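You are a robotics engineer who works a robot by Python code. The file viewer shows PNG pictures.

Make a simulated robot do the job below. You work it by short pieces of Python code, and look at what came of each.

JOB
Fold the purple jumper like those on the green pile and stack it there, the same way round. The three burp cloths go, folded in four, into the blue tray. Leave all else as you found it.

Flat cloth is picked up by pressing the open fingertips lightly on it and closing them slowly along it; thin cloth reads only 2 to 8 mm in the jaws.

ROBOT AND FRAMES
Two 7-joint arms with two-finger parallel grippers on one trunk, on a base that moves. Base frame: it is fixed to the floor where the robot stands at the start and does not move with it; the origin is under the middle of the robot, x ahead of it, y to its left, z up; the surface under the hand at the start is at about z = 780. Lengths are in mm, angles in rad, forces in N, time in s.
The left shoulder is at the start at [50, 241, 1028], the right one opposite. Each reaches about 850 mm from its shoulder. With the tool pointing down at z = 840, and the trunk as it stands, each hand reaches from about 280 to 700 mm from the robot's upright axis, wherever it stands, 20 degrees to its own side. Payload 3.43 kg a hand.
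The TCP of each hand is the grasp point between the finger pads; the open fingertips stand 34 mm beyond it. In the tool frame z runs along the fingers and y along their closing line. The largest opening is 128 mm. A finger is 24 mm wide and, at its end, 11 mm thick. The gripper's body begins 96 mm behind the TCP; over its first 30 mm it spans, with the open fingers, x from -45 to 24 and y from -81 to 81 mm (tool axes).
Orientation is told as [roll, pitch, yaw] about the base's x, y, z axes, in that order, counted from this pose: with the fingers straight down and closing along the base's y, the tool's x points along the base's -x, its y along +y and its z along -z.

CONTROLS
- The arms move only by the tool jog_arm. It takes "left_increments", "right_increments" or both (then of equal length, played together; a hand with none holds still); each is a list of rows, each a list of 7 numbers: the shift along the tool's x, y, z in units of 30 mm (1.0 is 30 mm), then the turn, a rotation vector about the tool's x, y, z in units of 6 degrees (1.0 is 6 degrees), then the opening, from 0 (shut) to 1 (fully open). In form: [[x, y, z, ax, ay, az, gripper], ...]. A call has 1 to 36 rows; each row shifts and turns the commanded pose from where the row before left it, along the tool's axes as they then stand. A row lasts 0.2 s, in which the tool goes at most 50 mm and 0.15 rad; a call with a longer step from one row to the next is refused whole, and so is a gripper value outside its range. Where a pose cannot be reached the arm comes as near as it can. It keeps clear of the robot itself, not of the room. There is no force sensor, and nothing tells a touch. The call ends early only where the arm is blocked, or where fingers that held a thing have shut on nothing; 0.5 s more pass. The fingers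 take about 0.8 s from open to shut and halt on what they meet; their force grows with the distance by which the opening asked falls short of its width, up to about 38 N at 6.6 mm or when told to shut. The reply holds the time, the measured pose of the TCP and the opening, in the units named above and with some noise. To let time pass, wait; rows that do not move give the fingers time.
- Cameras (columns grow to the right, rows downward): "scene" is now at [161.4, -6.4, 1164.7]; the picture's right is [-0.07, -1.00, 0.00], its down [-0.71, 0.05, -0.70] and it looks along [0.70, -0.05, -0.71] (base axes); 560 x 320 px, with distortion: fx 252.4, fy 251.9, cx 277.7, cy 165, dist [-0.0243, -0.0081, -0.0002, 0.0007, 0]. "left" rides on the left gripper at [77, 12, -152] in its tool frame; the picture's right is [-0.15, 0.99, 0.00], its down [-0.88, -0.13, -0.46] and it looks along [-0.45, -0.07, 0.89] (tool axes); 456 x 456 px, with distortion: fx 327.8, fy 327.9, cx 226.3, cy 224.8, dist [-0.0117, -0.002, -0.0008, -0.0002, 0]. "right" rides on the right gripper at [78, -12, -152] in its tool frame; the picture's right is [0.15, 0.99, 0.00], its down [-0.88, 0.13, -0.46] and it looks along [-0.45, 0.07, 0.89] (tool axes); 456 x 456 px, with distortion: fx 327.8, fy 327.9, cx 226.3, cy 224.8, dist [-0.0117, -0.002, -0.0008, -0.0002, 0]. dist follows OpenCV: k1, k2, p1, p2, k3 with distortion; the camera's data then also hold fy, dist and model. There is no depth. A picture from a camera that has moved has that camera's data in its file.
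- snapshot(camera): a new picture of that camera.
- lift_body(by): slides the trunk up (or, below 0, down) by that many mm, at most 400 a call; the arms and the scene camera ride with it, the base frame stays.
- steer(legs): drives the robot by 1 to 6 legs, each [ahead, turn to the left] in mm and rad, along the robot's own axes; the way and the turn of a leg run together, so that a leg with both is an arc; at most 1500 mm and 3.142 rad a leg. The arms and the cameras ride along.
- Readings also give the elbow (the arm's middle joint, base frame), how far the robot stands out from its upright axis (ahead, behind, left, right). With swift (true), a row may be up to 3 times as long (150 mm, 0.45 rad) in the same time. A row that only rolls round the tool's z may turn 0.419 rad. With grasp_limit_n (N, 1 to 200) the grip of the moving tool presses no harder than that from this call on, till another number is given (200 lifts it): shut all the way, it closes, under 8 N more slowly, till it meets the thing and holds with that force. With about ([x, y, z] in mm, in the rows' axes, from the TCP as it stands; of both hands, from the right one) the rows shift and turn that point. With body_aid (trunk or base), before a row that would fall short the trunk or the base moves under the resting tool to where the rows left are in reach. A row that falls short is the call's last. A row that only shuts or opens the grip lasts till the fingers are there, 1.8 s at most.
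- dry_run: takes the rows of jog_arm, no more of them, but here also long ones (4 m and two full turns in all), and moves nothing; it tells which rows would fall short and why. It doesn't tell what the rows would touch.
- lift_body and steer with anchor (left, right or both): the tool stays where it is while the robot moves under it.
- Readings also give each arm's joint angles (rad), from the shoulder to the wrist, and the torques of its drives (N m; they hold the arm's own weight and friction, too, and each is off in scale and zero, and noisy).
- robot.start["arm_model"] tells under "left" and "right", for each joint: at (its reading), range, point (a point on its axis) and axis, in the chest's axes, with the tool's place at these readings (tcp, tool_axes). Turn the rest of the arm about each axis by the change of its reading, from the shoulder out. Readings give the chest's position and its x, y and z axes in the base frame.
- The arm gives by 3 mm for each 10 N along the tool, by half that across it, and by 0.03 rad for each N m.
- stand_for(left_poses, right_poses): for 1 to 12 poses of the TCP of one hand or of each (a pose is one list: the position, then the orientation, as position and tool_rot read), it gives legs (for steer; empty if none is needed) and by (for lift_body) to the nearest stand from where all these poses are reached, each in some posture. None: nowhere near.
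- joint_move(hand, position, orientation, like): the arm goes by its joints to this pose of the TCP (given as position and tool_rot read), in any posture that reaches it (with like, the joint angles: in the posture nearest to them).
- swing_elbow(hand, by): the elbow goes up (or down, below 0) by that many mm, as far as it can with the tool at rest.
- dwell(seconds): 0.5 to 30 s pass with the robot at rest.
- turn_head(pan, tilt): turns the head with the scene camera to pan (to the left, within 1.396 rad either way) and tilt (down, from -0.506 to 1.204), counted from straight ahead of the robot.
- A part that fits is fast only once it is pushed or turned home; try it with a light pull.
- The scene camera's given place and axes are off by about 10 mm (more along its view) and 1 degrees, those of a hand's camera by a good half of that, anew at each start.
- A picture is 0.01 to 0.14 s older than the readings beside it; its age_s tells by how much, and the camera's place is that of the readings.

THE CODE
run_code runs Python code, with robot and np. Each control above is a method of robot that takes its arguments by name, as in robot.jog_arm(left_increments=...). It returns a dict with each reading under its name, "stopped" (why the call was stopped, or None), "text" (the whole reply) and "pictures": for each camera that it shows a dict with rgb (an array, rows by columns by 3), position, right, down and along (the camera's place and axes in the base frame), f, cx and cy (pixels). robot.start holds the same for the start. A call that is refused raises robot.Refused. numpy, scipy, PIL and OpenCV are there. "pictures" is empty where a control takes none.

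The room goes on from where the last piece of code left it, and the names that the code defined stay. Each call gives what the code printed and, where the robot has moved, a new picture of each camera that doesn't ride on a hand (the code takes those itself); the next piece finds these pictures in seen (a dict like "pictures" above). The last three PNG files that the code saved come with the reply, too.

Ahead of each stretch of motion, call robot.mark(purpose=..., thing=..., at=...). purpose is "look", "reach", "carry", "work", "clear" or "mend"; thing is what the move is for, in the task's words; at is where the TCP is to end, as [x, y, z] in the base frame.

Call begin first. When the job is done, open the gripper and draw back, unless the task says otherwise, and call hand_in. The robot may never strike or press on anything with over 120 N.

Request:
begin()

```text
The code runs in /workdir/runs/start0.
clock: 0.0
left_position: [471.6, 153.6, 1022.4]
left_tool_rot: [0.0, 0.0, 0.0]
left_gripper_width: 128.0
left_joint angles: [2.267, 0.49, -1.876, 1.422, -0.981, 1.712, -2.262]
left_joint torques: [12.81, 1.01, 6.11, -3.66, 0.1, 0.18, 0.06]
left_elbow: [270.0, 371.0, 1205.0]
right_position: [519.0, -319.9, 936.2]
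right_tool_rot: [0.002, 0.0, 0.002]
right_gripper_width: 128.0
right_joint angles: [1.981, 0.829, -1.747, 1.375, -1.323, 1.747, -2.599]
right_joint torques: [14.45, -0.08, 5.95, -2.11, 0.01, -0.06, 0.09]
right_elbow: [257.0, -456.0, 1114.0]
trunk travel left (down, up): [-200.0, 202.0]
robot x, y, heading: [2.7, 0.0, 0.003]
stands out: [570.0, 280.0, 440.0, 520.0]
chest position: [0.0, -0.0, 1028.3]
chest axes: [[1.0, 0.0, 0.0], [0.0, 1.0, 0.0], [0.0, 0.0, 1.0]]
head pan, tilt: [-0.07, 0.792]
at 0 s; pictures: scene
```

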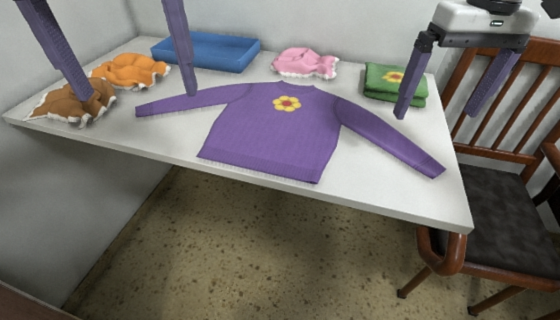

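```python
import cv2, json
from PIL import Image
print(robot.start.keys())
for k,v in robot.start.items():
    if k not in('pictures','text'): print(k, v)
def save(p,name,s=2):
    im=Image.fromarray(p['rgb']); im=im.resize((im.width*s,im.height*s),Image.LANCZOS); im.save(name)
P={}
for c in ['scene','left','right']:
    r=robot.snapshot(camera=c)
    p=r['pictures'][c]; P[c]=p
    print(c,{k:v for k,v in p.items() if k!='rgb'})
    save(p,c+'.png',3 if c=='scene' else 2)
print([m for m in dir(robot) if not m.startswith('_')])
```

```text
dict_keys(['stopped', 'text', 'clock', 'left_position', 'left_tool_rot', 'left_gripper_width', 'left_joint angles', 'left_joint torques', 'left_elbow', 'right_position', 'right_tool_rot', 'right_gripper_width', 'right_joint angles', 'right_joint torques', 'right_elbow', 'trunk travel left (down, up)', 'robot x, y, heading', 'stands out', 'chest position', 'chest axes', 'head pan, tilt', 'pictures', 'arm_model'])
stopped None
clock 0.0
left_position [471.6, 153.6, 1022.4]
left_tool_rot [0.0, 0.0, 0.0]
left_gripper_width 128.0
left_joint angles [2.267, 0.49, -1.876, 1.422, -0.981, 1.712, -2.262]
left_joint torques [12.81, 1.01, 6.11, -3.66, 0.1, 0.18, 0.06]
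left_elbow [270.0, 371.0, 1205.0]
right_position [519.0, -319.9, 936.2]
right_tool_rot [0.002, 0.0, 0.002]
right_gripper_width 128.0
right_joint angles [1.981, 0.829, -1.747, 1.375, -1.323, 1.747, -2.599]
right_joint torques [14.45, -0.08, 5.95, -2.11, 0.01, -0.06, 0.09]
right_elbow [257.0, -456.0, 1114.0]
trunk travel left (down, up) [-200.0, 202.0]
robot x, y, heading [2.7, 0.0, 0.003]
stands out [570.0, 280.0, 440.0, 520.0]
chest position [0.0, -0.0, 1028.3]
chest axes [[1.0, 0.0, 0.0], [0.0, 1.0, 0.0], [0.0, 0.0, 1.0]]
head pan, tilt [-0.07, 0.792]
arm_model {'left': {'at': [2.26771, 0.49114, -1.87571, 1.42244, -0.98018, 1.71269, -2.26247], 'range': [[-1.15192, 2.96706], [-0.40143, 2.56563], [-2.56563, 2.56563], [0.03491, 2.51327], [-2.86234, 2.86234], [-2.00713, 2.00713], [-3.00197, 3.00197]], 'point': [[50.0, 176.8, 0.0], [50.0, 241.2, 0.0], [112.9, 285.0, 52.6], [270.4, 370.5, 176.6], [342.8, 309.2, 201.2], [471.7, 153.7, 230.1], [471.7, 153.7, 175.1]], 'axis': [[0.0, -1.0, 0.0], [-0.6418, 0.0, 0.7669], [-0.6762, -0.4717, -0.5659], [0.5036, 0.2647, -0.8224], [-0.6317, 0.7622, -0.1416], [0.77, 0.6381, -0.0003], [0.0002, 0.0003, 1.0]], 'slides': [False, False, False, False, False, False, False], 'tcp': [471.6, 153.6, -5.9], 'tool_axes': [[-1.0, -0.0004, 0.0002], [-0.0004, 1.0, -0.0003], [-0.0002, -0.0003, -1.0]]}, 'right': {'at': [1.98025, 0.82833, -1.74777, 1.37532, -1.32348, 1.74725, -2.59862], 'range': [[-1.15192, 2.96706], [-0.40143, 2.56563], [-2.56563, 2.56563], [0.03491, 2.51327], [-2.86234, 2.86234], [-2.00713, 2.00713], [-3.00197, 3.00197]], 'point': [[50.0, -176.7, 0.0], [50.0, -241.1, 0.0], [107.7, -309.7, 25.0], [257.0, -456.3, 86.0], [347.1, -424.4, 107.8], [518.9, -320.4, 143.9], [518.9, -320.3, 88.9]], 'axis': [[0.0, -1.0, 0.0], [0.398, 0.0, -0.9174],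 [0.6202, -0.7368, 0.2691], [-0.2728, 0.119, 0.9547], [0.8419, 0.5097, 0.1771], [-0.5182, 0.8553, 0.0016], [0.0005, 0.0022, -1.0]], 'slides': [False, False, False, False, False, False, False], 'tcp': [519.0, -319.9, -92.1], 'tool_axes': [[-1.0, -0.0018, -0.0005], [-0.0018, 1.0, 0.0022], [0.0005, 0.0022, -1.0]]}}
scene {'position': array([ 161.4,   -6.4, 1164.7]), 'right': array([-0.07  , -0.9975,  0.    ]), 'down': array([-0.7104,  0.0499, -0.7021]), 'along': array([ 0.7003, -0.0491, -0.7121]), 'f': 252.4, 'cx': 277.7, 'cy': 165.0, 'fy': 251.9, 'dist': array([-0.0243, -0.0081, -0.0002,  0.0007,  0.    ]), 'model': 'radial', 'age_s': 0.018}
left {'position': array([ 395.2,  163.8, 1176.1]), 'right': array([ 0.1461,  0.9893, -0.0011]), 'down': array([ 0.8802, -0.1295,  0.4566]), 'along': array([ 0.4516, -0.0676, -0.8897]), 'f': 327.8, 'cx': 226.3, 'cy': 224.8, 'fy': 327.9, 'dist': array([-0.0117, -0.002 , -0.0008, -0.0002,  0.    ]), 'model': 'radial', 'age_s': 0.031}
right {'position': array([ 441.1, -331.9, 1088.8]), 'right': array([-0.1483,  0.989 ,  0.0012]), 'down': array([0.8797, 0.1313, 0.457 ]), 'along': array([ 0.4518,  0.0689, -0.8895]), 'f': 327.8, 'cx': 226.3, 'cy': 224.8, 'fy': 327.9, 'dist': array([-0.0117, -0.002 , -0.0008, -0.0002,  0.    ]), 'model': 'radial', 'age_s': 0.015}
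['Refused', 'start']
at 0 s; pictures: scene.png, left.png, right.png
```

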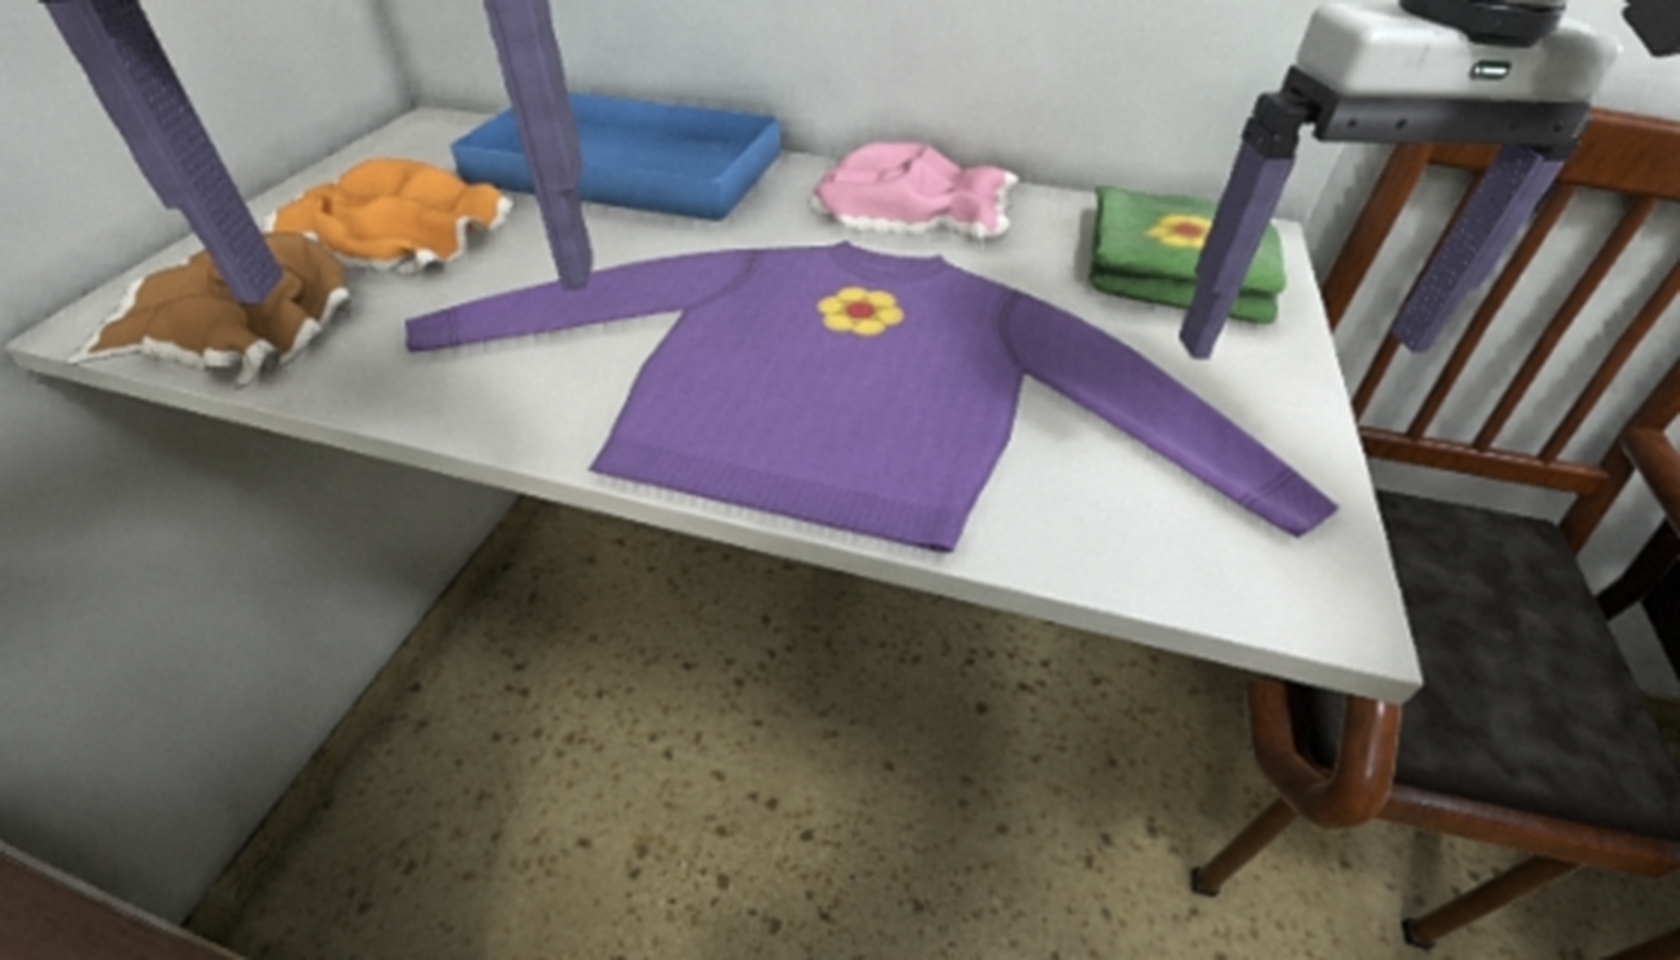

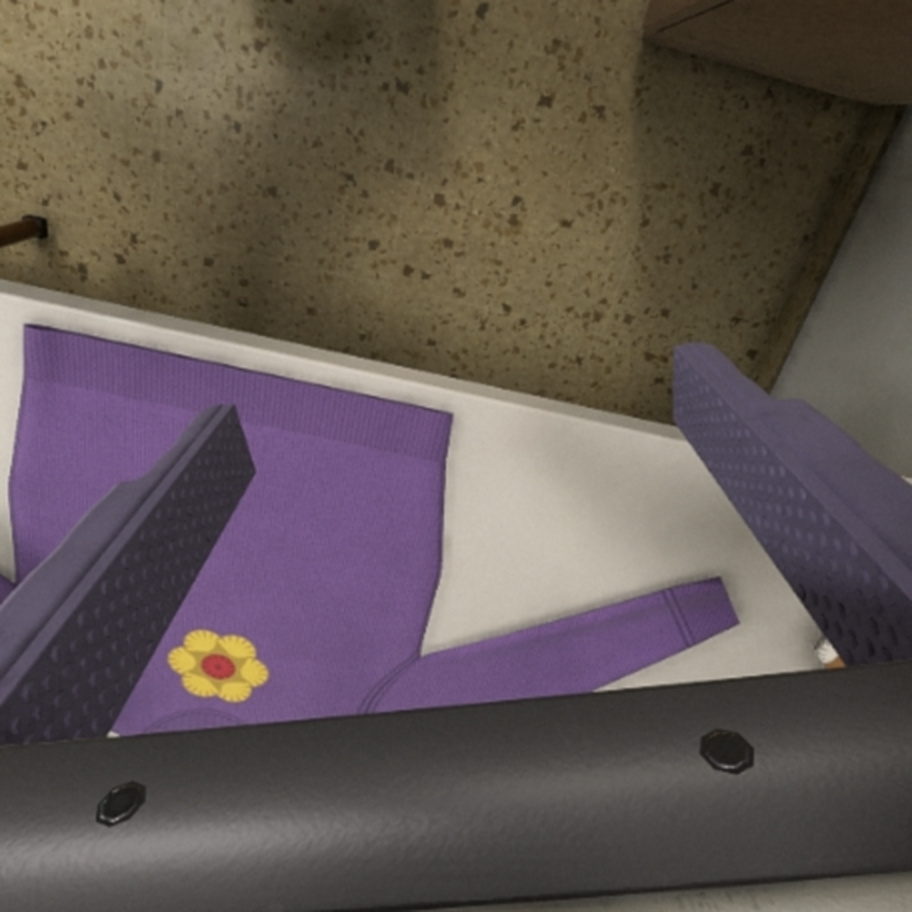

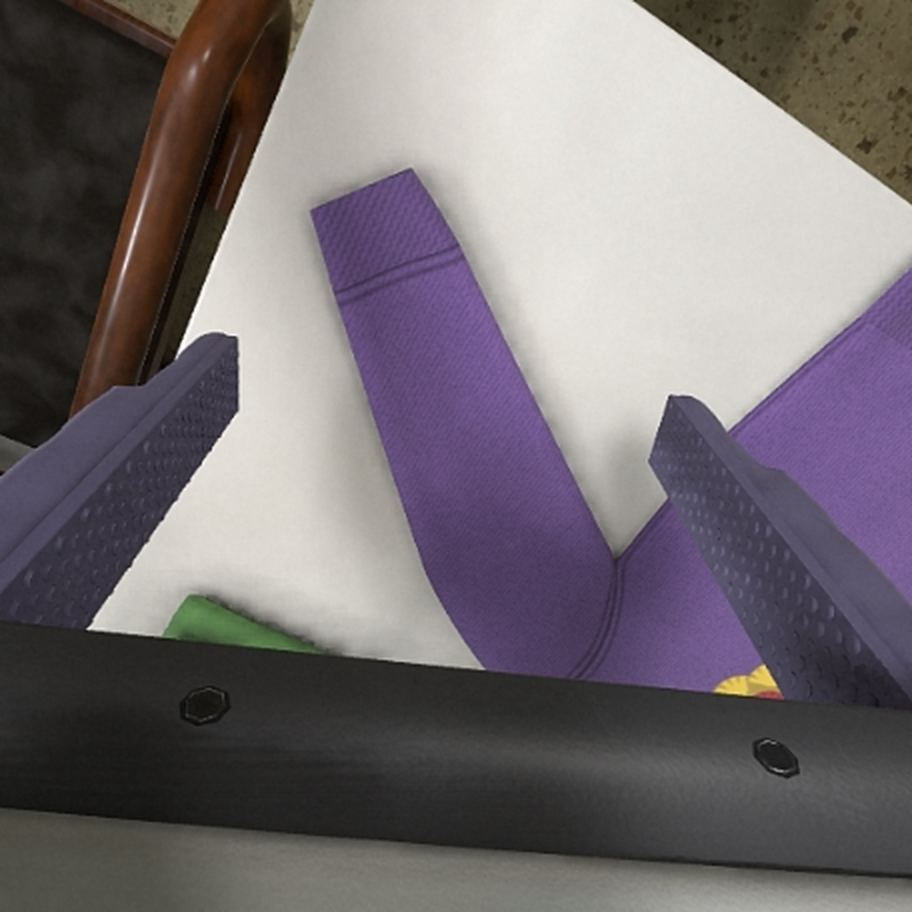

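```python
from scipy.spatial.transform import Rotation as Rot
def Kd(p):
    K=np.array([[p['f'],0,p['cx']],[0,p.get('fy',p['f']),p['cy']],[0,0,1.]]); return K,np.array(p.get('dist',np.zeros(5)),float)
def Rc(p): return np.array([p['right'],p['down'],p['along']],float)
def proj(p,X):
    X=np.atleast_2d(np.array(X,float)); K,d=Kd(p)
    c=(X-np.array(p['position']))@Rc(p).T
    z=np.maximum(c[:,2],1e-3); x=c[:,0]/z; y=c[:,1]/z
    r2=x*x+y*y; bad=(r2>3.5)|(c[:,2]<1)
    rad=1+d[0]*r2+d[1]*r2*r2+d[4]*r2**3
    xd=x*rad+2*d[2]*x*y+d[3]*(r2+2*x*x); yd=y*rad+d[2]*(r2+2*y*y)+2*d[3]*x*y
    uv=np.stack([K[0,0]*xd+K[0,2],K[1,1]*yd+K[1,2]],1); uv[bad]=-1000
    return uv
def ray(p,u,v):
    K,d=Kd(p)
    n=cv2.undistortPointsIter(np.array([[[u,v]]],float),K,d,None,None,(cv2.TERM_CRITERIA_COUNT|cv2.TERM_CRITERIA_EPS,50,1e-9))[0,0]
    r=Rc(p).T@np.array([n[0],n[1],1]); return r/np.linalg.norm(r)
def onz(p,u,v,z=780):
    r=ray(p,u,v); o=np.array(p['position'],float); return o+r*(z-o[2])/r[2]
def tri(obs):
    A=np.zeros((3,3)); b=np.zeros(3)
    for p,u,v in obs:
        r=ray(p,u,v); M=np.eye(3)-np.outer(r,r); A+=M; b+=M@np.array(p['position'])
    X=np.linalg.solve(A,b)
    return X,[np.round(proj(p,X)[0]-[u,v],1) for p,u,v in obs]
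def ortho(p,name=None,z=780,xr=(250,1100),yr=(-650,900),s=1.0,grid=50,pts=()):
    # image: up = +x, left = +y
    H=int((xr[1]-xr[0])*s); W=int((yr[1]-yr[0])*s)
    xs=xr[1]-(np.arange(H)+.5)/s; ys=yr[1]-(np.arange(W)+.5)/s
    X,Y=np.meshgrid(xs,ys,indexing='ij')
    uv=proj(p,np.stack([X.ravel(),Y.ravel(),np.full(X.size,z)],1)).reshape(H,W,2).astype(np.float32)
    im=cv2.remap(np.ascontiguousarray(p['rgb']),uv[...,0],uv[...,1],cv2.INTER_CUBIC)
    if grid:
        ov=im.copy()
        for x in range(int(np.ceil(xr[0]/grid)*grid),int(xr[1]),grid):
            r=int((xr[1]-x)*s); cv2.line(ov,(0,r),(W,r),(0,255,255) if x%100==0 else (0,0,0),1)
        for y in range(int(np.ceil(yr[0]/grid)*grid),int(yr[1]),grid):
            c=int((yr[1]-y)*s); cv2.line(ov,(c,0),(c,H),(0,255,255) if y%100==0 else (0,0,0),1)
        im=cv2.addWeighted(ov,.25,im,.75,0)
        for x in range(int(np.ceil(xr[0]/grid)*grid),int(xr[1]),grid):
            cv2.putText(im,str(x),(2,int((xr[1]-x)*s)-2),0,.42,(255,0,0),1)
        for y in range(int(np.ceil(yr[0]/grid)*grid),int(yr[1]),grid):
            cv2.putText(im,str(y),(int((yr[1]-y)*s)+2,12),0,.42,(255,0,0),1)
    for q in pts:
        cv2.circle(im,(int((yr[1]-q[1])*s),int((xr[1]-q[0])*s)),4,(255,0,0),1)
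    if name: Image.fromarray(im).save(name)
    return im
ortho(P['scene'],'o1.png');ortho(P['left'],'o2.png',xr=(300,900),yr=(-400,600),s=1.2);ortho(P['right'],'o3.png',xr=(300,800),yr=(-600,0),s=1.5);
S,L,R=P['scene'],P['left'],P['right']
print(tri([(S,858/3,310/3),(L,218/2,665/2)]))
print(tri([(S,592/3,467/3),(L,452/2,413/2)]))
print(tri([(S,952/3,549/3),(L,25/2,325/2)]))
print(tri([(S,1337/3,508/3),(R,311/2,210/2)]))
print(tri([(S,1298/3,536/3),(R,412/2,169/2)]))
print(tri([(S,1024/3,374/3),(R,617/2,557/2),(L,16/2,582/2)]))
print(tri([(R,617/2,557/2),(L,16/2,582/2)]))
```

```text
(array([739.90057641, -68.89184978, 806.60494163]), [array([ 0., -0.]), array([ 0.1, -0.1])])
(array([562.55912367, 137.75154864, 796.65855   ]), [array([-0.3,  0.2]), array([-0.4,  0.5])])
(array([ 467.86229552, -103.47208284,  798.84100862]), [array([-0.,  0.]), array([ 0., -0.])])
(array([ 490.75636537, -383.53549803,  788.35064988]), [array([2.4, 1.1]), array([3.5, 4.9])])
(array([ 467.73646038, -342.40870892,  788.40421213]), [array([2.2, 1.2]), array([3. , 4.8])])
(array([ 653.532652  , -202.53574703,  788.79292189]), [array([1.7, 1.7]), array([2.4, 5.1]), array([ 0.9, -0.6])])
(array([ 652.54825679, -205.27850083,  786.16638017]), [array([-0.2,  2.7]), array([-0. , -2.1])])
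at 0 s; pictures: o1.png, o2.png, o3.png
```

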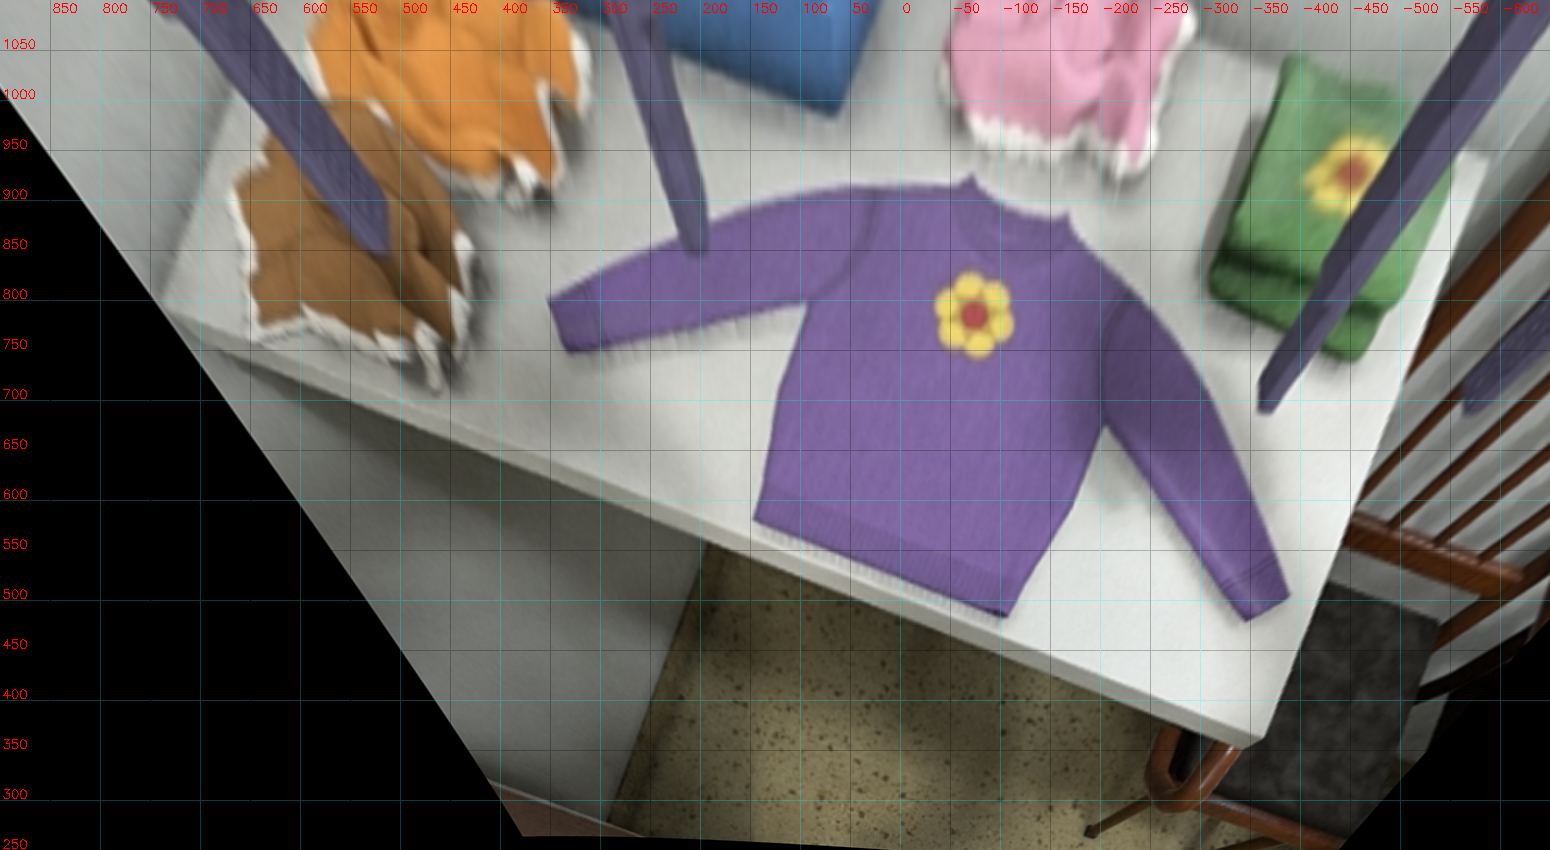

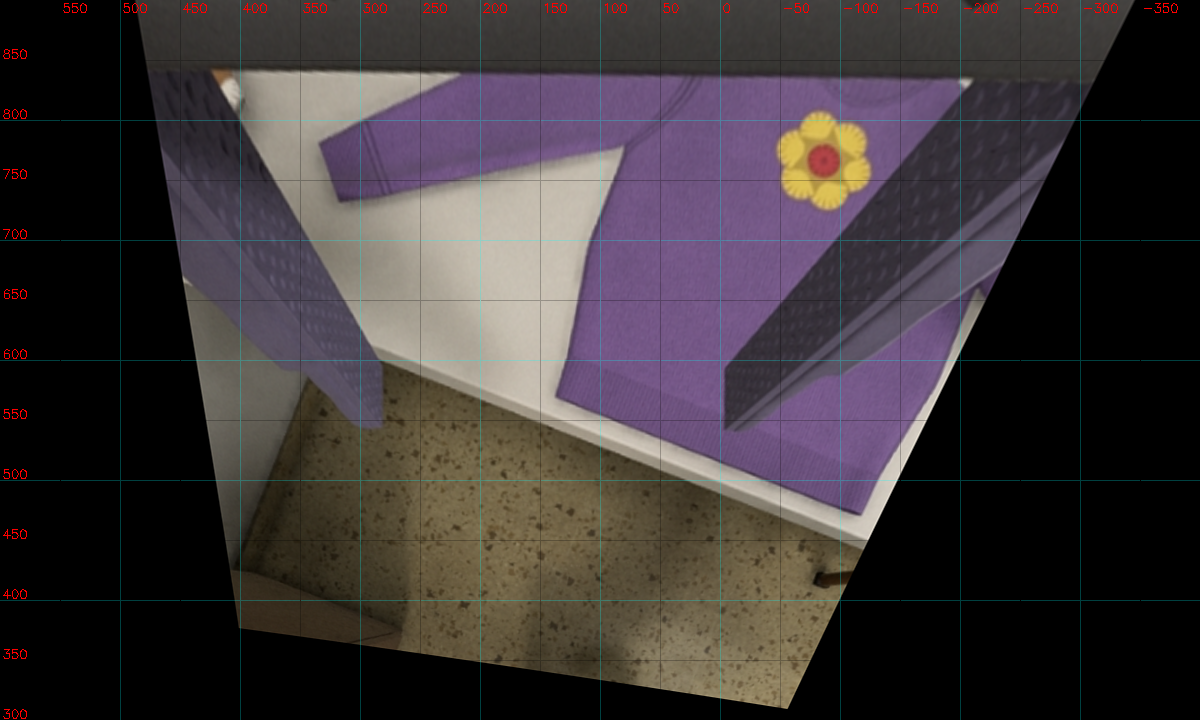

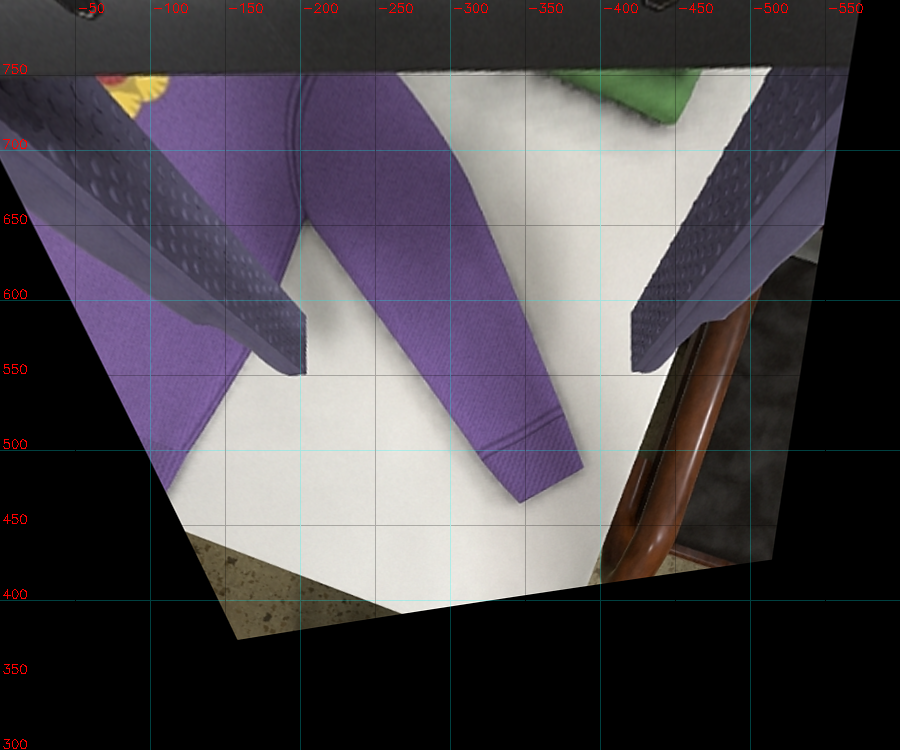

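```python
robot.mark(purpose="look",thing="the floor and furniture left of the robot",at=[471.6,153.6,1022.4])
r=robot.turn_head(pan=0.9,tilt=0.85)
print(r['text'])
P['sl']=r['pictures']['scene']; save(P['sl'],'s.png',3)
```

```text
clock: 1.6
left_position: [471.6, 153.6, 1022.4]
left_tool_rot: [0.0, 0.0, 0.0]
left_gripper_width: 128.0
left_joint angles: [2.267, 0.49, -1.876, 1.422, -0.981, 1.712, -2.262]
left_joint torques: [12.93, 0.51, 5.82, -3.68, 0.09, 0.11, 0.02]
left_elbow: [270.0, 371.0, 1205.0]
right_position: [519.0, -319.9, 936.2]
right_tool_rot: [0.002, 0.0, 0.002]
right_gripper_width: 128.0
right_joint angles: [1.981, 0.829, -1.747, 1.375, -1.323, 1.747, -2.599]
right_joint torques: [14.41, -0.29, 5.82, -2.19, 0.03, -0.05, 0.1]
right_elbow: [257.0, -456.0, 1114.0]
trunk travel left (down, up): [-200.0, 202.0]
robot x, y, heading: [2.7, 0.0, 0.003]
stands out: [570.0, 280.0, 440.0, 520.0]
chest position: [0.0, -0.0, 1028.3]
chest axes: [[1.0, 0.0, 0.0], [0.0, 1.0, 0.0], [0.0, 0.0, 1.0]]
head pan, tilt: [0.901, 0.85]
Traceback (most recent call last):
  File "code3", line 5, in <module>
    P['sl']=r['pictures']['scene']; save(P['sl'],'s.png',3)
            ~~~~~~~~~~~~~^^^^^^^^^
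KeyError: 'scene'
at 2 s; pictures: scene
```

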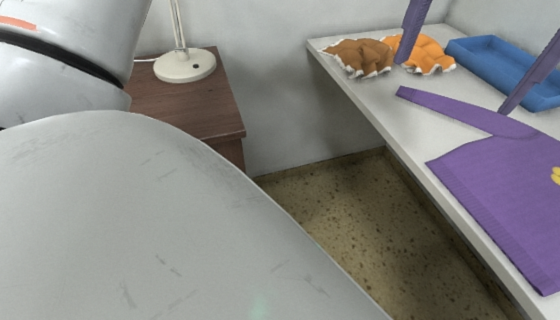

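```python
def snap(c): return robot.snapshot(camera=c)['pictures'][c]
P['sl']=snap('scene'); save(P['sl'],'s.png',3)
print({k:v for k,v in P['sl'].items() if k!='rgb'})
ortho(P['sl'],'o1.png',xr=(-100,1400),yr=(-200,1300),s=0.7,grid=100);
```

```text
{'position': array([ 124.8,   69.1, 1159.5]), 'right': array([ 0.7835, -0.6214,  0.    ]), 'down': array([-0.4669, -0.5887, -0.6598]), 'along': array([ 0.41  ,  0.517 , -0.7514]), 'f': 252.4, 'cx': 277.7, 'cy': 165.0, 'fy': 251.9, 'dist': array([-0.0243, -0.0081, -0.0002,  0.0007,  0.    ]), 'model': 'radial', 'age_s': 0.043}
at 2 s; pictures: s.png, o1.png
```

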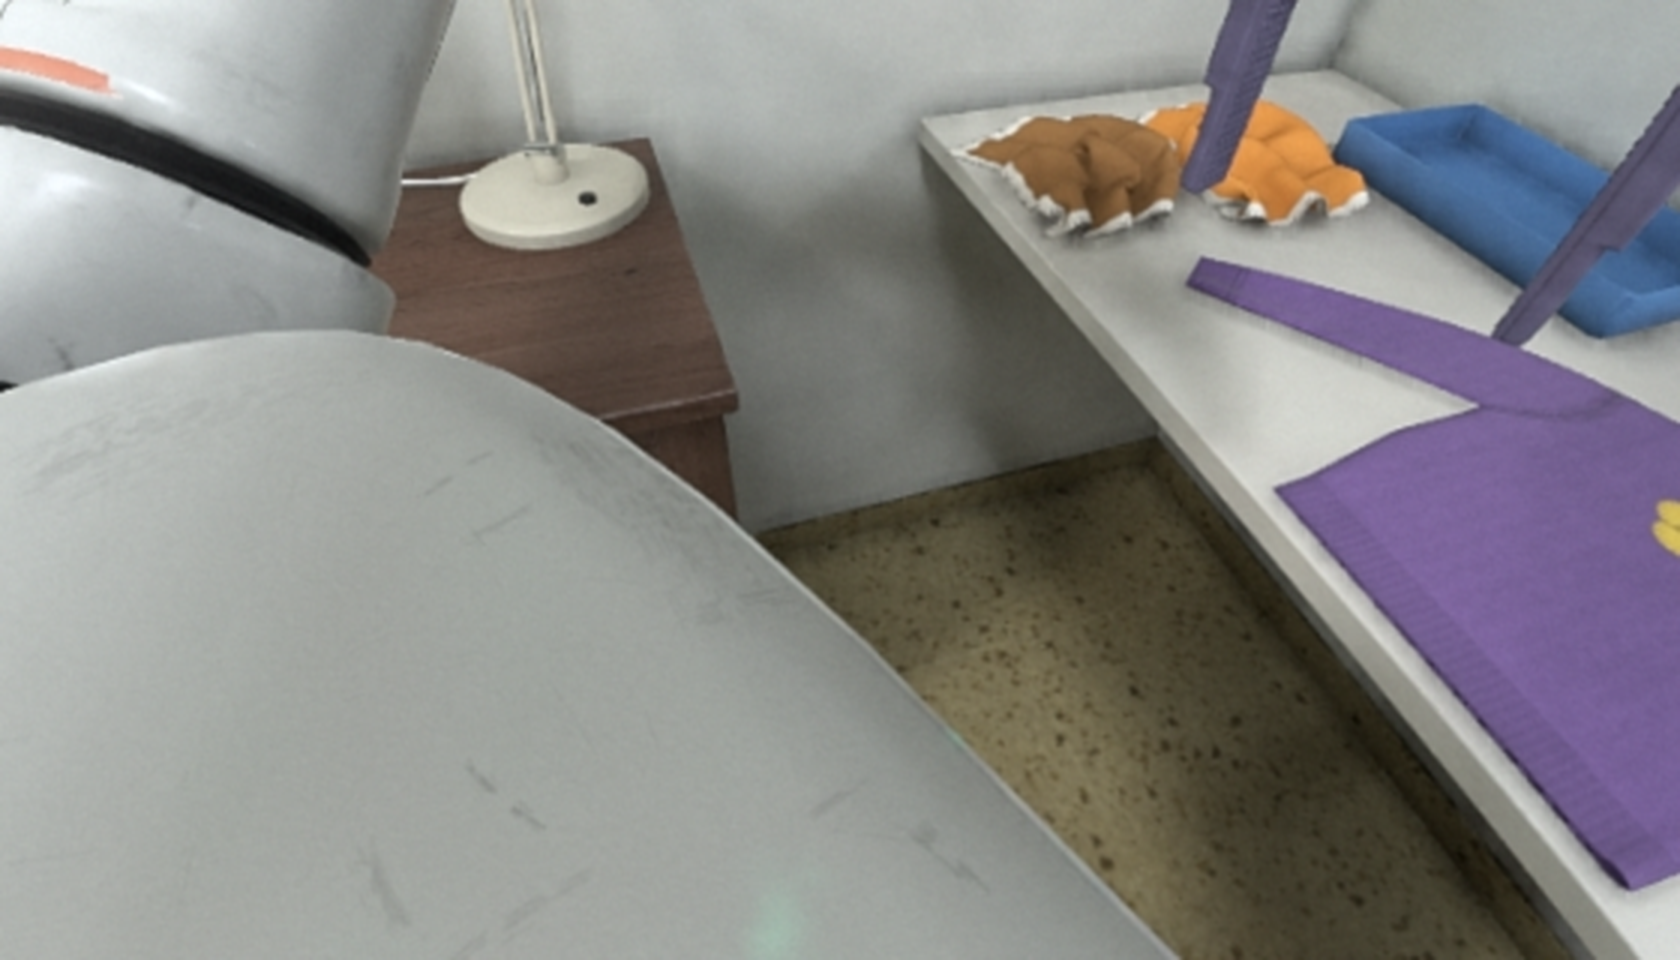

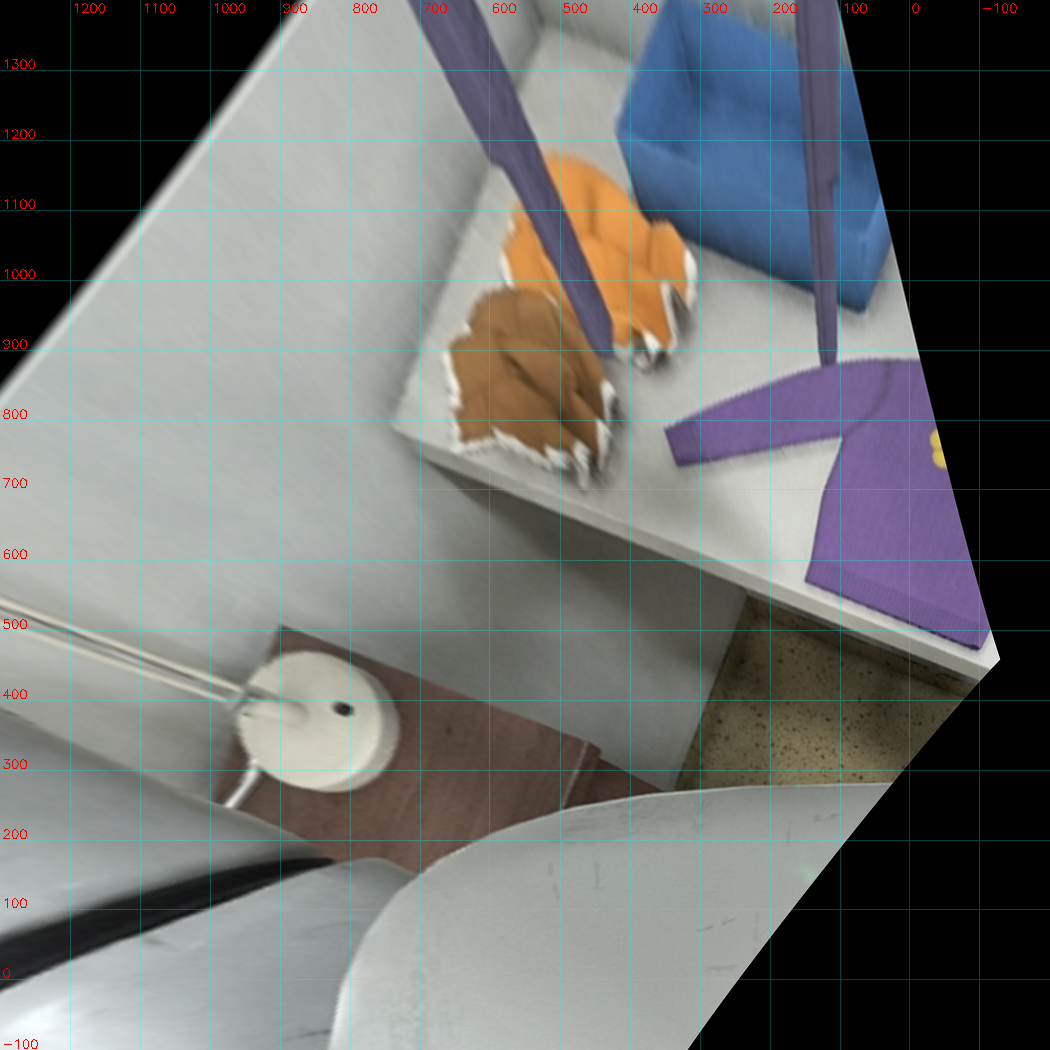

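```python
robot.mark(purpose="look",thing="the lamp beside the left elbow",at=[471.6,153.6,1022.4])
r=robot.turn_head(pan=1.15,tilt=0.05)
P['sl2']=snap('scene'); save(P['sl2'],'s.png',3)
print({k:v for k,v in P['sl2'].items() if k!='rgb'})
```

```text
{'position': array([ 113.5,   97. , 1241.7]), 'right': array([ 0.9124, -0.4092,  0.    ]), 'down': array([-0.0205, -0.0456, -0.9987]), 'along': array([ 0.4087,  0.9113, -0.05  ]), 'f': 252.4, 'cx': 277.7, 'cy': 165.0, 'fy': 251.9, 'dist': array([-0.0243, -0.0081, -0.0002,  0.0007,  0.    ]), 'model': 'radial', 'age_s': 0.014}
at 3 s; pictures: scene, s.png
```

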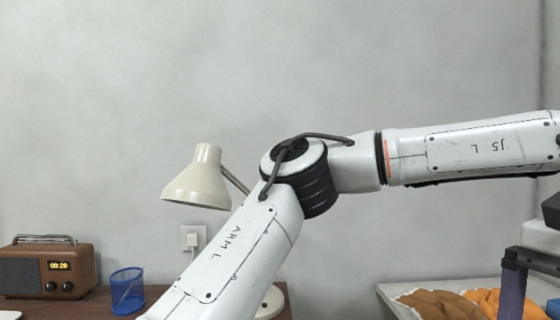

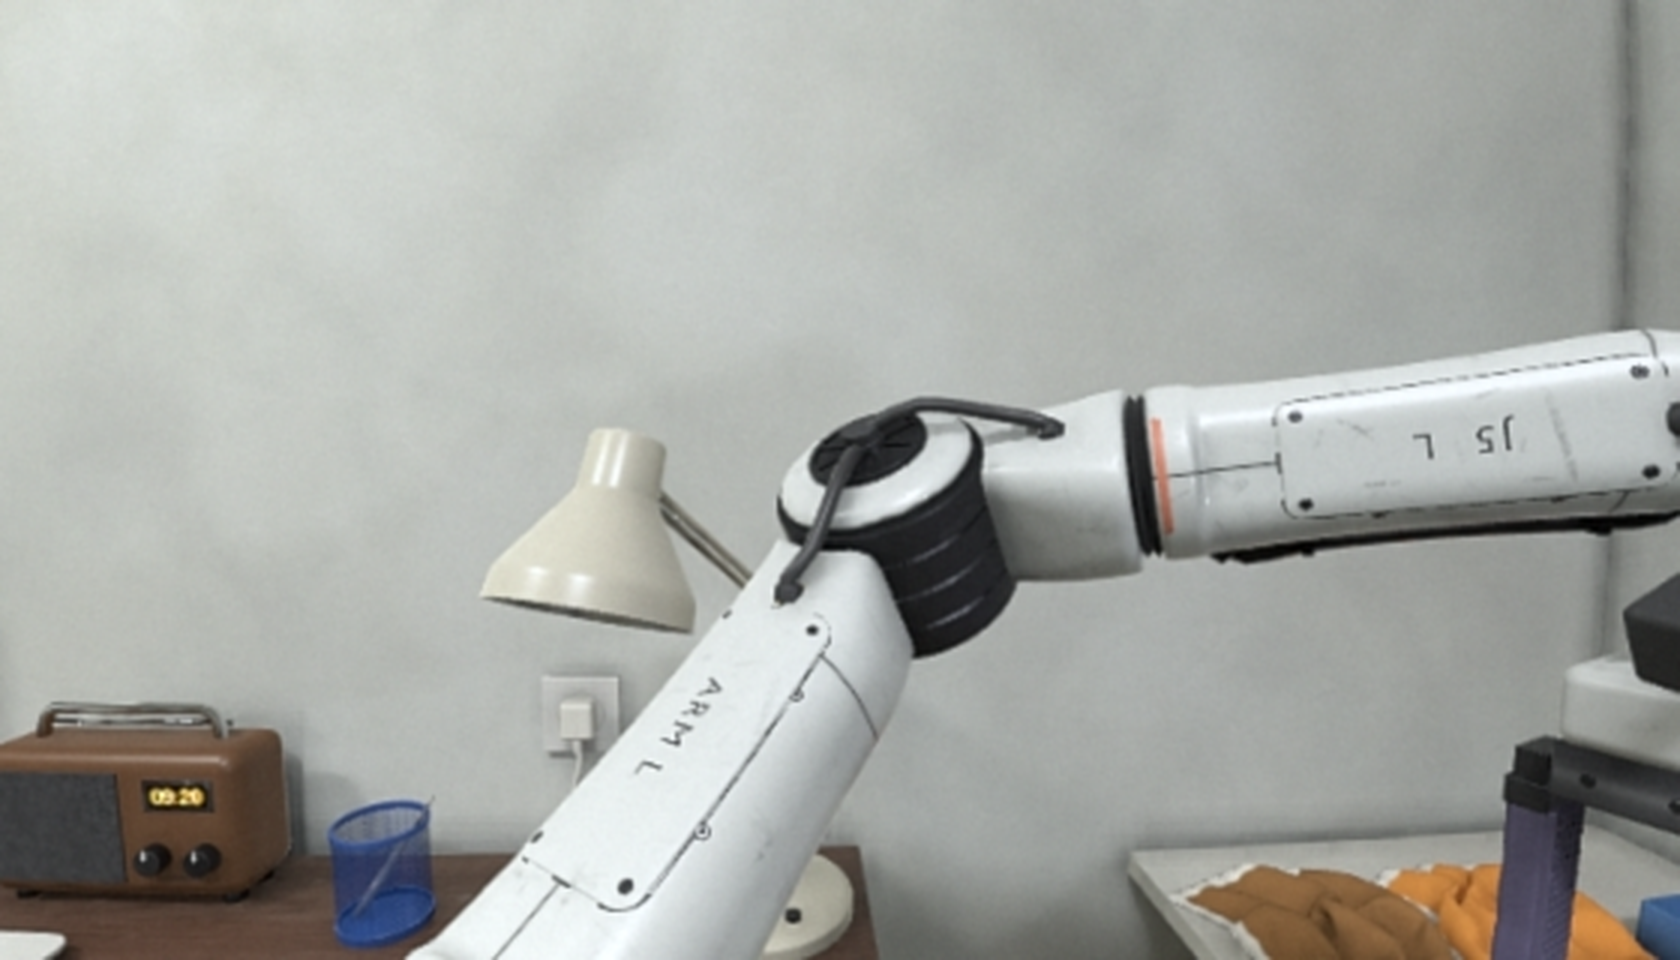

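```python
R0=np.diag([-1.,1,-1])
def Rof(rpy): return Rot.from_euler('xyz',rpy).as_matrix()@R0
def rpyof(Rm): return Rot.from_matrix(Rm@R0).as_euler('xyz')
ST=dict(robot.start)
def upd(r):
    for k,v in r.items():
        if k not in('pictures',): ST[k]=v
    return r
def pose(h): return np.array(ST[h+'_position'],float),Rof(ST[h+'_tool_rot'])
def row(p0,Ra,p1,Rb,g):
    d=Ra.T@(p1-p0)/30; w=Rot.from_matrix(Ra.T@Rb).as_rotvec()/np.radians(6)
    return [float(x) for x in (*d,*w,g)]
p0,Ra=pose('right')
# tool pointing back at the trunk
Rb=Rof([0,np.radians(60),0]); print(Rb[:,2])
rows=[];pp,RR=p0,Ra
for x in [330,280,250,220,190,160,130,100,70]:
    p1=np.array([x,0,790.]); rows.append(row(pp,RR,p1,Rb,0)); pp,RR=p1,Rb
r=robot.dry_run(right_increments=rows); print(r['text']); print({k:v for k,v in r.items() if k!='text'})
print(tri([(P['sl'],650/3,140/3),(P['sl2'],858/3,847/3)]))
print(tri([(P['sl'],920/3,120/3),(P['sl2'],1130/3,852/3)]))
print(tri([(P['sl'],587/3,198/3),(P['sl2'],793/3,915/3)]))
```

```text
[-0.8660254  0.        -0.5      ]
right hand would fall short: row 6, 7, 8, 9 (row 6: the arm would meet the robot's body; short by 14.0 mm and 0.0 rad; no clear posture reaches the last pose from here; it does with the base -100.0 mm ahead and 0.0 to the left and the trunk moved by -150.0; with body_aid the robot looks for a place from which the rows are in reach)
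{'stopped': None, 'right hand would fall short': "row 6, 7, 8, 9 (row 6: the arm would meet the robot's body; short by 14.0 mm and 0.0 rad; no clear posture reaches the last pose from here; it does with the base -100.0 mm ahead and 0.0 to the left and the trunk moved by -150.0; with body_aid the robot looks for a place from which the rows are in reach)", 'pictures': {}}
(array([481.7297672 , 843.47300657, 800.47773712]), [array([-0.7,  0.3]), array([ 0.7, -0.2])])
(array([780.90017182, 733.13771272, 780.79462448]), [array([-0.6,  0.2]), array([ 0.6, -0.1])])
(array([349.83759057, 708.51268888, 830.7118377 ]), [array([-0.6,  0.2]), array([ 0.6, -0.2])])
at 3 s; pictures: scene
```

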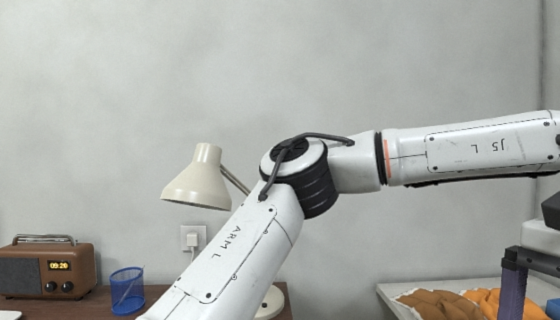

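```python
import time
for (y,z) in [(0,680),(0,740),(-80,740),(-80,660),(0,860)]:
    rows=[];pp,RR=p0,Ra
    for x in [330,250,220,190,160,130,100,70]:
        p1=np.array([x,y,z],float); rows.append(row(pp,RR,p1,Rb,0)); pp,RR=p1,Rb
    print(y,z,robot.dry_run(right_increments=rows)['text'][:150])
TH=-0.37
def T2B(u,v): return np.array([u*np.cos(TH)-v*np.sin(TH),u*np.sin(TH)+v*np.cos(TH)])
def B2T(x,y): return np.array([x*np.cos(TH)+y*np.sin(TH),-x*np.sin(TH)+y*np.cos(TH)])
def sim(legs,x=2.7,y=0,h=0.003):
    out=[]
    for d,a in legs:
        for i in range(10):
            x+=d/10*np.cos(h+a/20); y+=d/10*np.sin(h+a/20); h+=a/10
            f=lambda a_,b_:np.round(B2T(x+a_*np.cos(h)-b_*np.sin(h),y+a_*np.sin(h)+b_*np.cos(h)))
            if i%3==0: print(f(0,0),round(h-TH,2),'elbow',f(270,371),'Lhand',f(472,154),'Rhand',f(519,-320))
sim([(230,0.42),(75,-0.793)])
```

```text
0 680 right hand would fall short: row 6, 7, 8 (row 6: the arm would meet the robot's body; short by 12.0 mm and 0.0 rad; no clear posture reaches the last 
0 740 right hand would fall short: row 6, 7, 8 (row 6: the arm would meet the robot's body; short by 12.0 mm and 0.0 rad; no clear posture reaches the last 
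-80 740 right hand would fall short: row 6, 7, 8 (row 6: the arm would meet the robot's body; short by 12.0 mm and 0.0 rad; no clear posture reaches the last 
-80 660 right hand would fall short: row 6, 7, 8 (row 6: the arm would meet the robot's body; short by 12.0 mm and 0.0 rad; no clear posture reaches the last 
0 860 right hand would fall short: row 5, 6, 7, 8 (row 5: the arm would meet the robot's body; short by 14.0 mm and 0.0 rad; no clear posture reaches the la
[24. 10.] 0.41 elbow [121. 458.] Lhand [394. 341.] Rhand [628. -74.]
[85. 42.] 0.54 elbow [125. 499.] Lhand [410. 417.] Rhand [695.  35.]
[142.  81.] 0.67 elbow [124. 539.] Lhand [417. 494.] Rhand [747. 150.]
[193. 127.] 0.79 elbow [118. 579.] Lhand [415. 571.] Rhand [785. 272.]
[199. 132.] 0.71 elbow [160. 589.] Lhand [455. 557.] Rhand [800. 230.]
[217. 144.] 0.48 elbow [287. 598.] Lhand [566. 497.] Rhand [825.  98.]
[238. 152.] 0.24 elbow [413. 576.] Lhand [661. 413.] Rhand [818. -36.]
[261. 155.] -0.0 elbow [531. 526.] Lhand [733. 309.] Rhand [ 780. -165.]
at 3 s; pictures: scene
```

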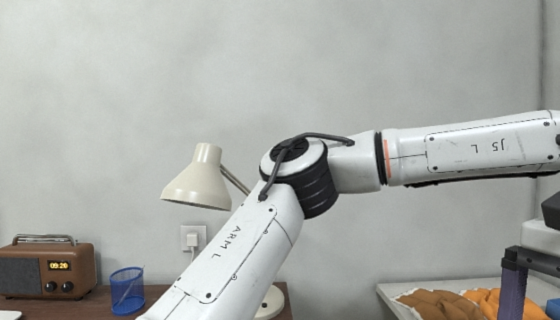

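```python
robot.mark(purpose="reach",thing="the purple jumper (stand square to the table)",at=[668,-436,936])
upd(robot.turn_head(pan=0.05,tilt=0.9))
r=upd(robot.steer(legs=[[230,0.42],[75,-0.793]])); print(r['text'])
for c in ['scene','left','right']:
    P[c+'1']=snap(c); save(P[c+'1'],c+'.png',3 if c=='scene' else 2)
```

```text
clock: 8.9
left_position: [791.7, 26.6, 1022.0]
left_tool_rot: [0.0, 0.0, -0.361]
left_gripper_width: 128.0
left_joint angles: [2.265, 0.49, -1.873, 1.422, -0.981, 1.714, -2.262]
left_joint torques: [13.57, 0.81, 6.5, -3.49, 0.11, 0.2, 0.13]
left_elbow: [681.0, 301.0, 1204.0]
right_position: [668.1, -432.2, 936.0]
right_tool_rot: [0.002, 0.0, -0.36]
right_gripper_width: 128.0
right_joint angles: [1.979, 0.829, -1.745, 1.377, -1.325, 1.747, -2.597]
right_joint torques: [14.76, -0.76, 5.83, -2.33, 0.01, -0.03, 0.08]
right_elbow: [375.0, -467.0, 1114.0]
trunk travel left (down, up): [-200.0, 202.0]
robot x, y, heading: [297.8, 47.3, -0.356]
stands out: [570.0, 280.0, 440.0, 520.0]
chest position: [296.3, 50.4, 1028.3]
chest axes: [[0.9351, -0.3544, -0.0001], [0.3544, 0.9351, 0.0], [0.0001, -0.0001, 1.0]]
head pan, tilt: [0.051, 0.901]
at 9 s; pictures: scene, scene.png, left.png, right.png
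```

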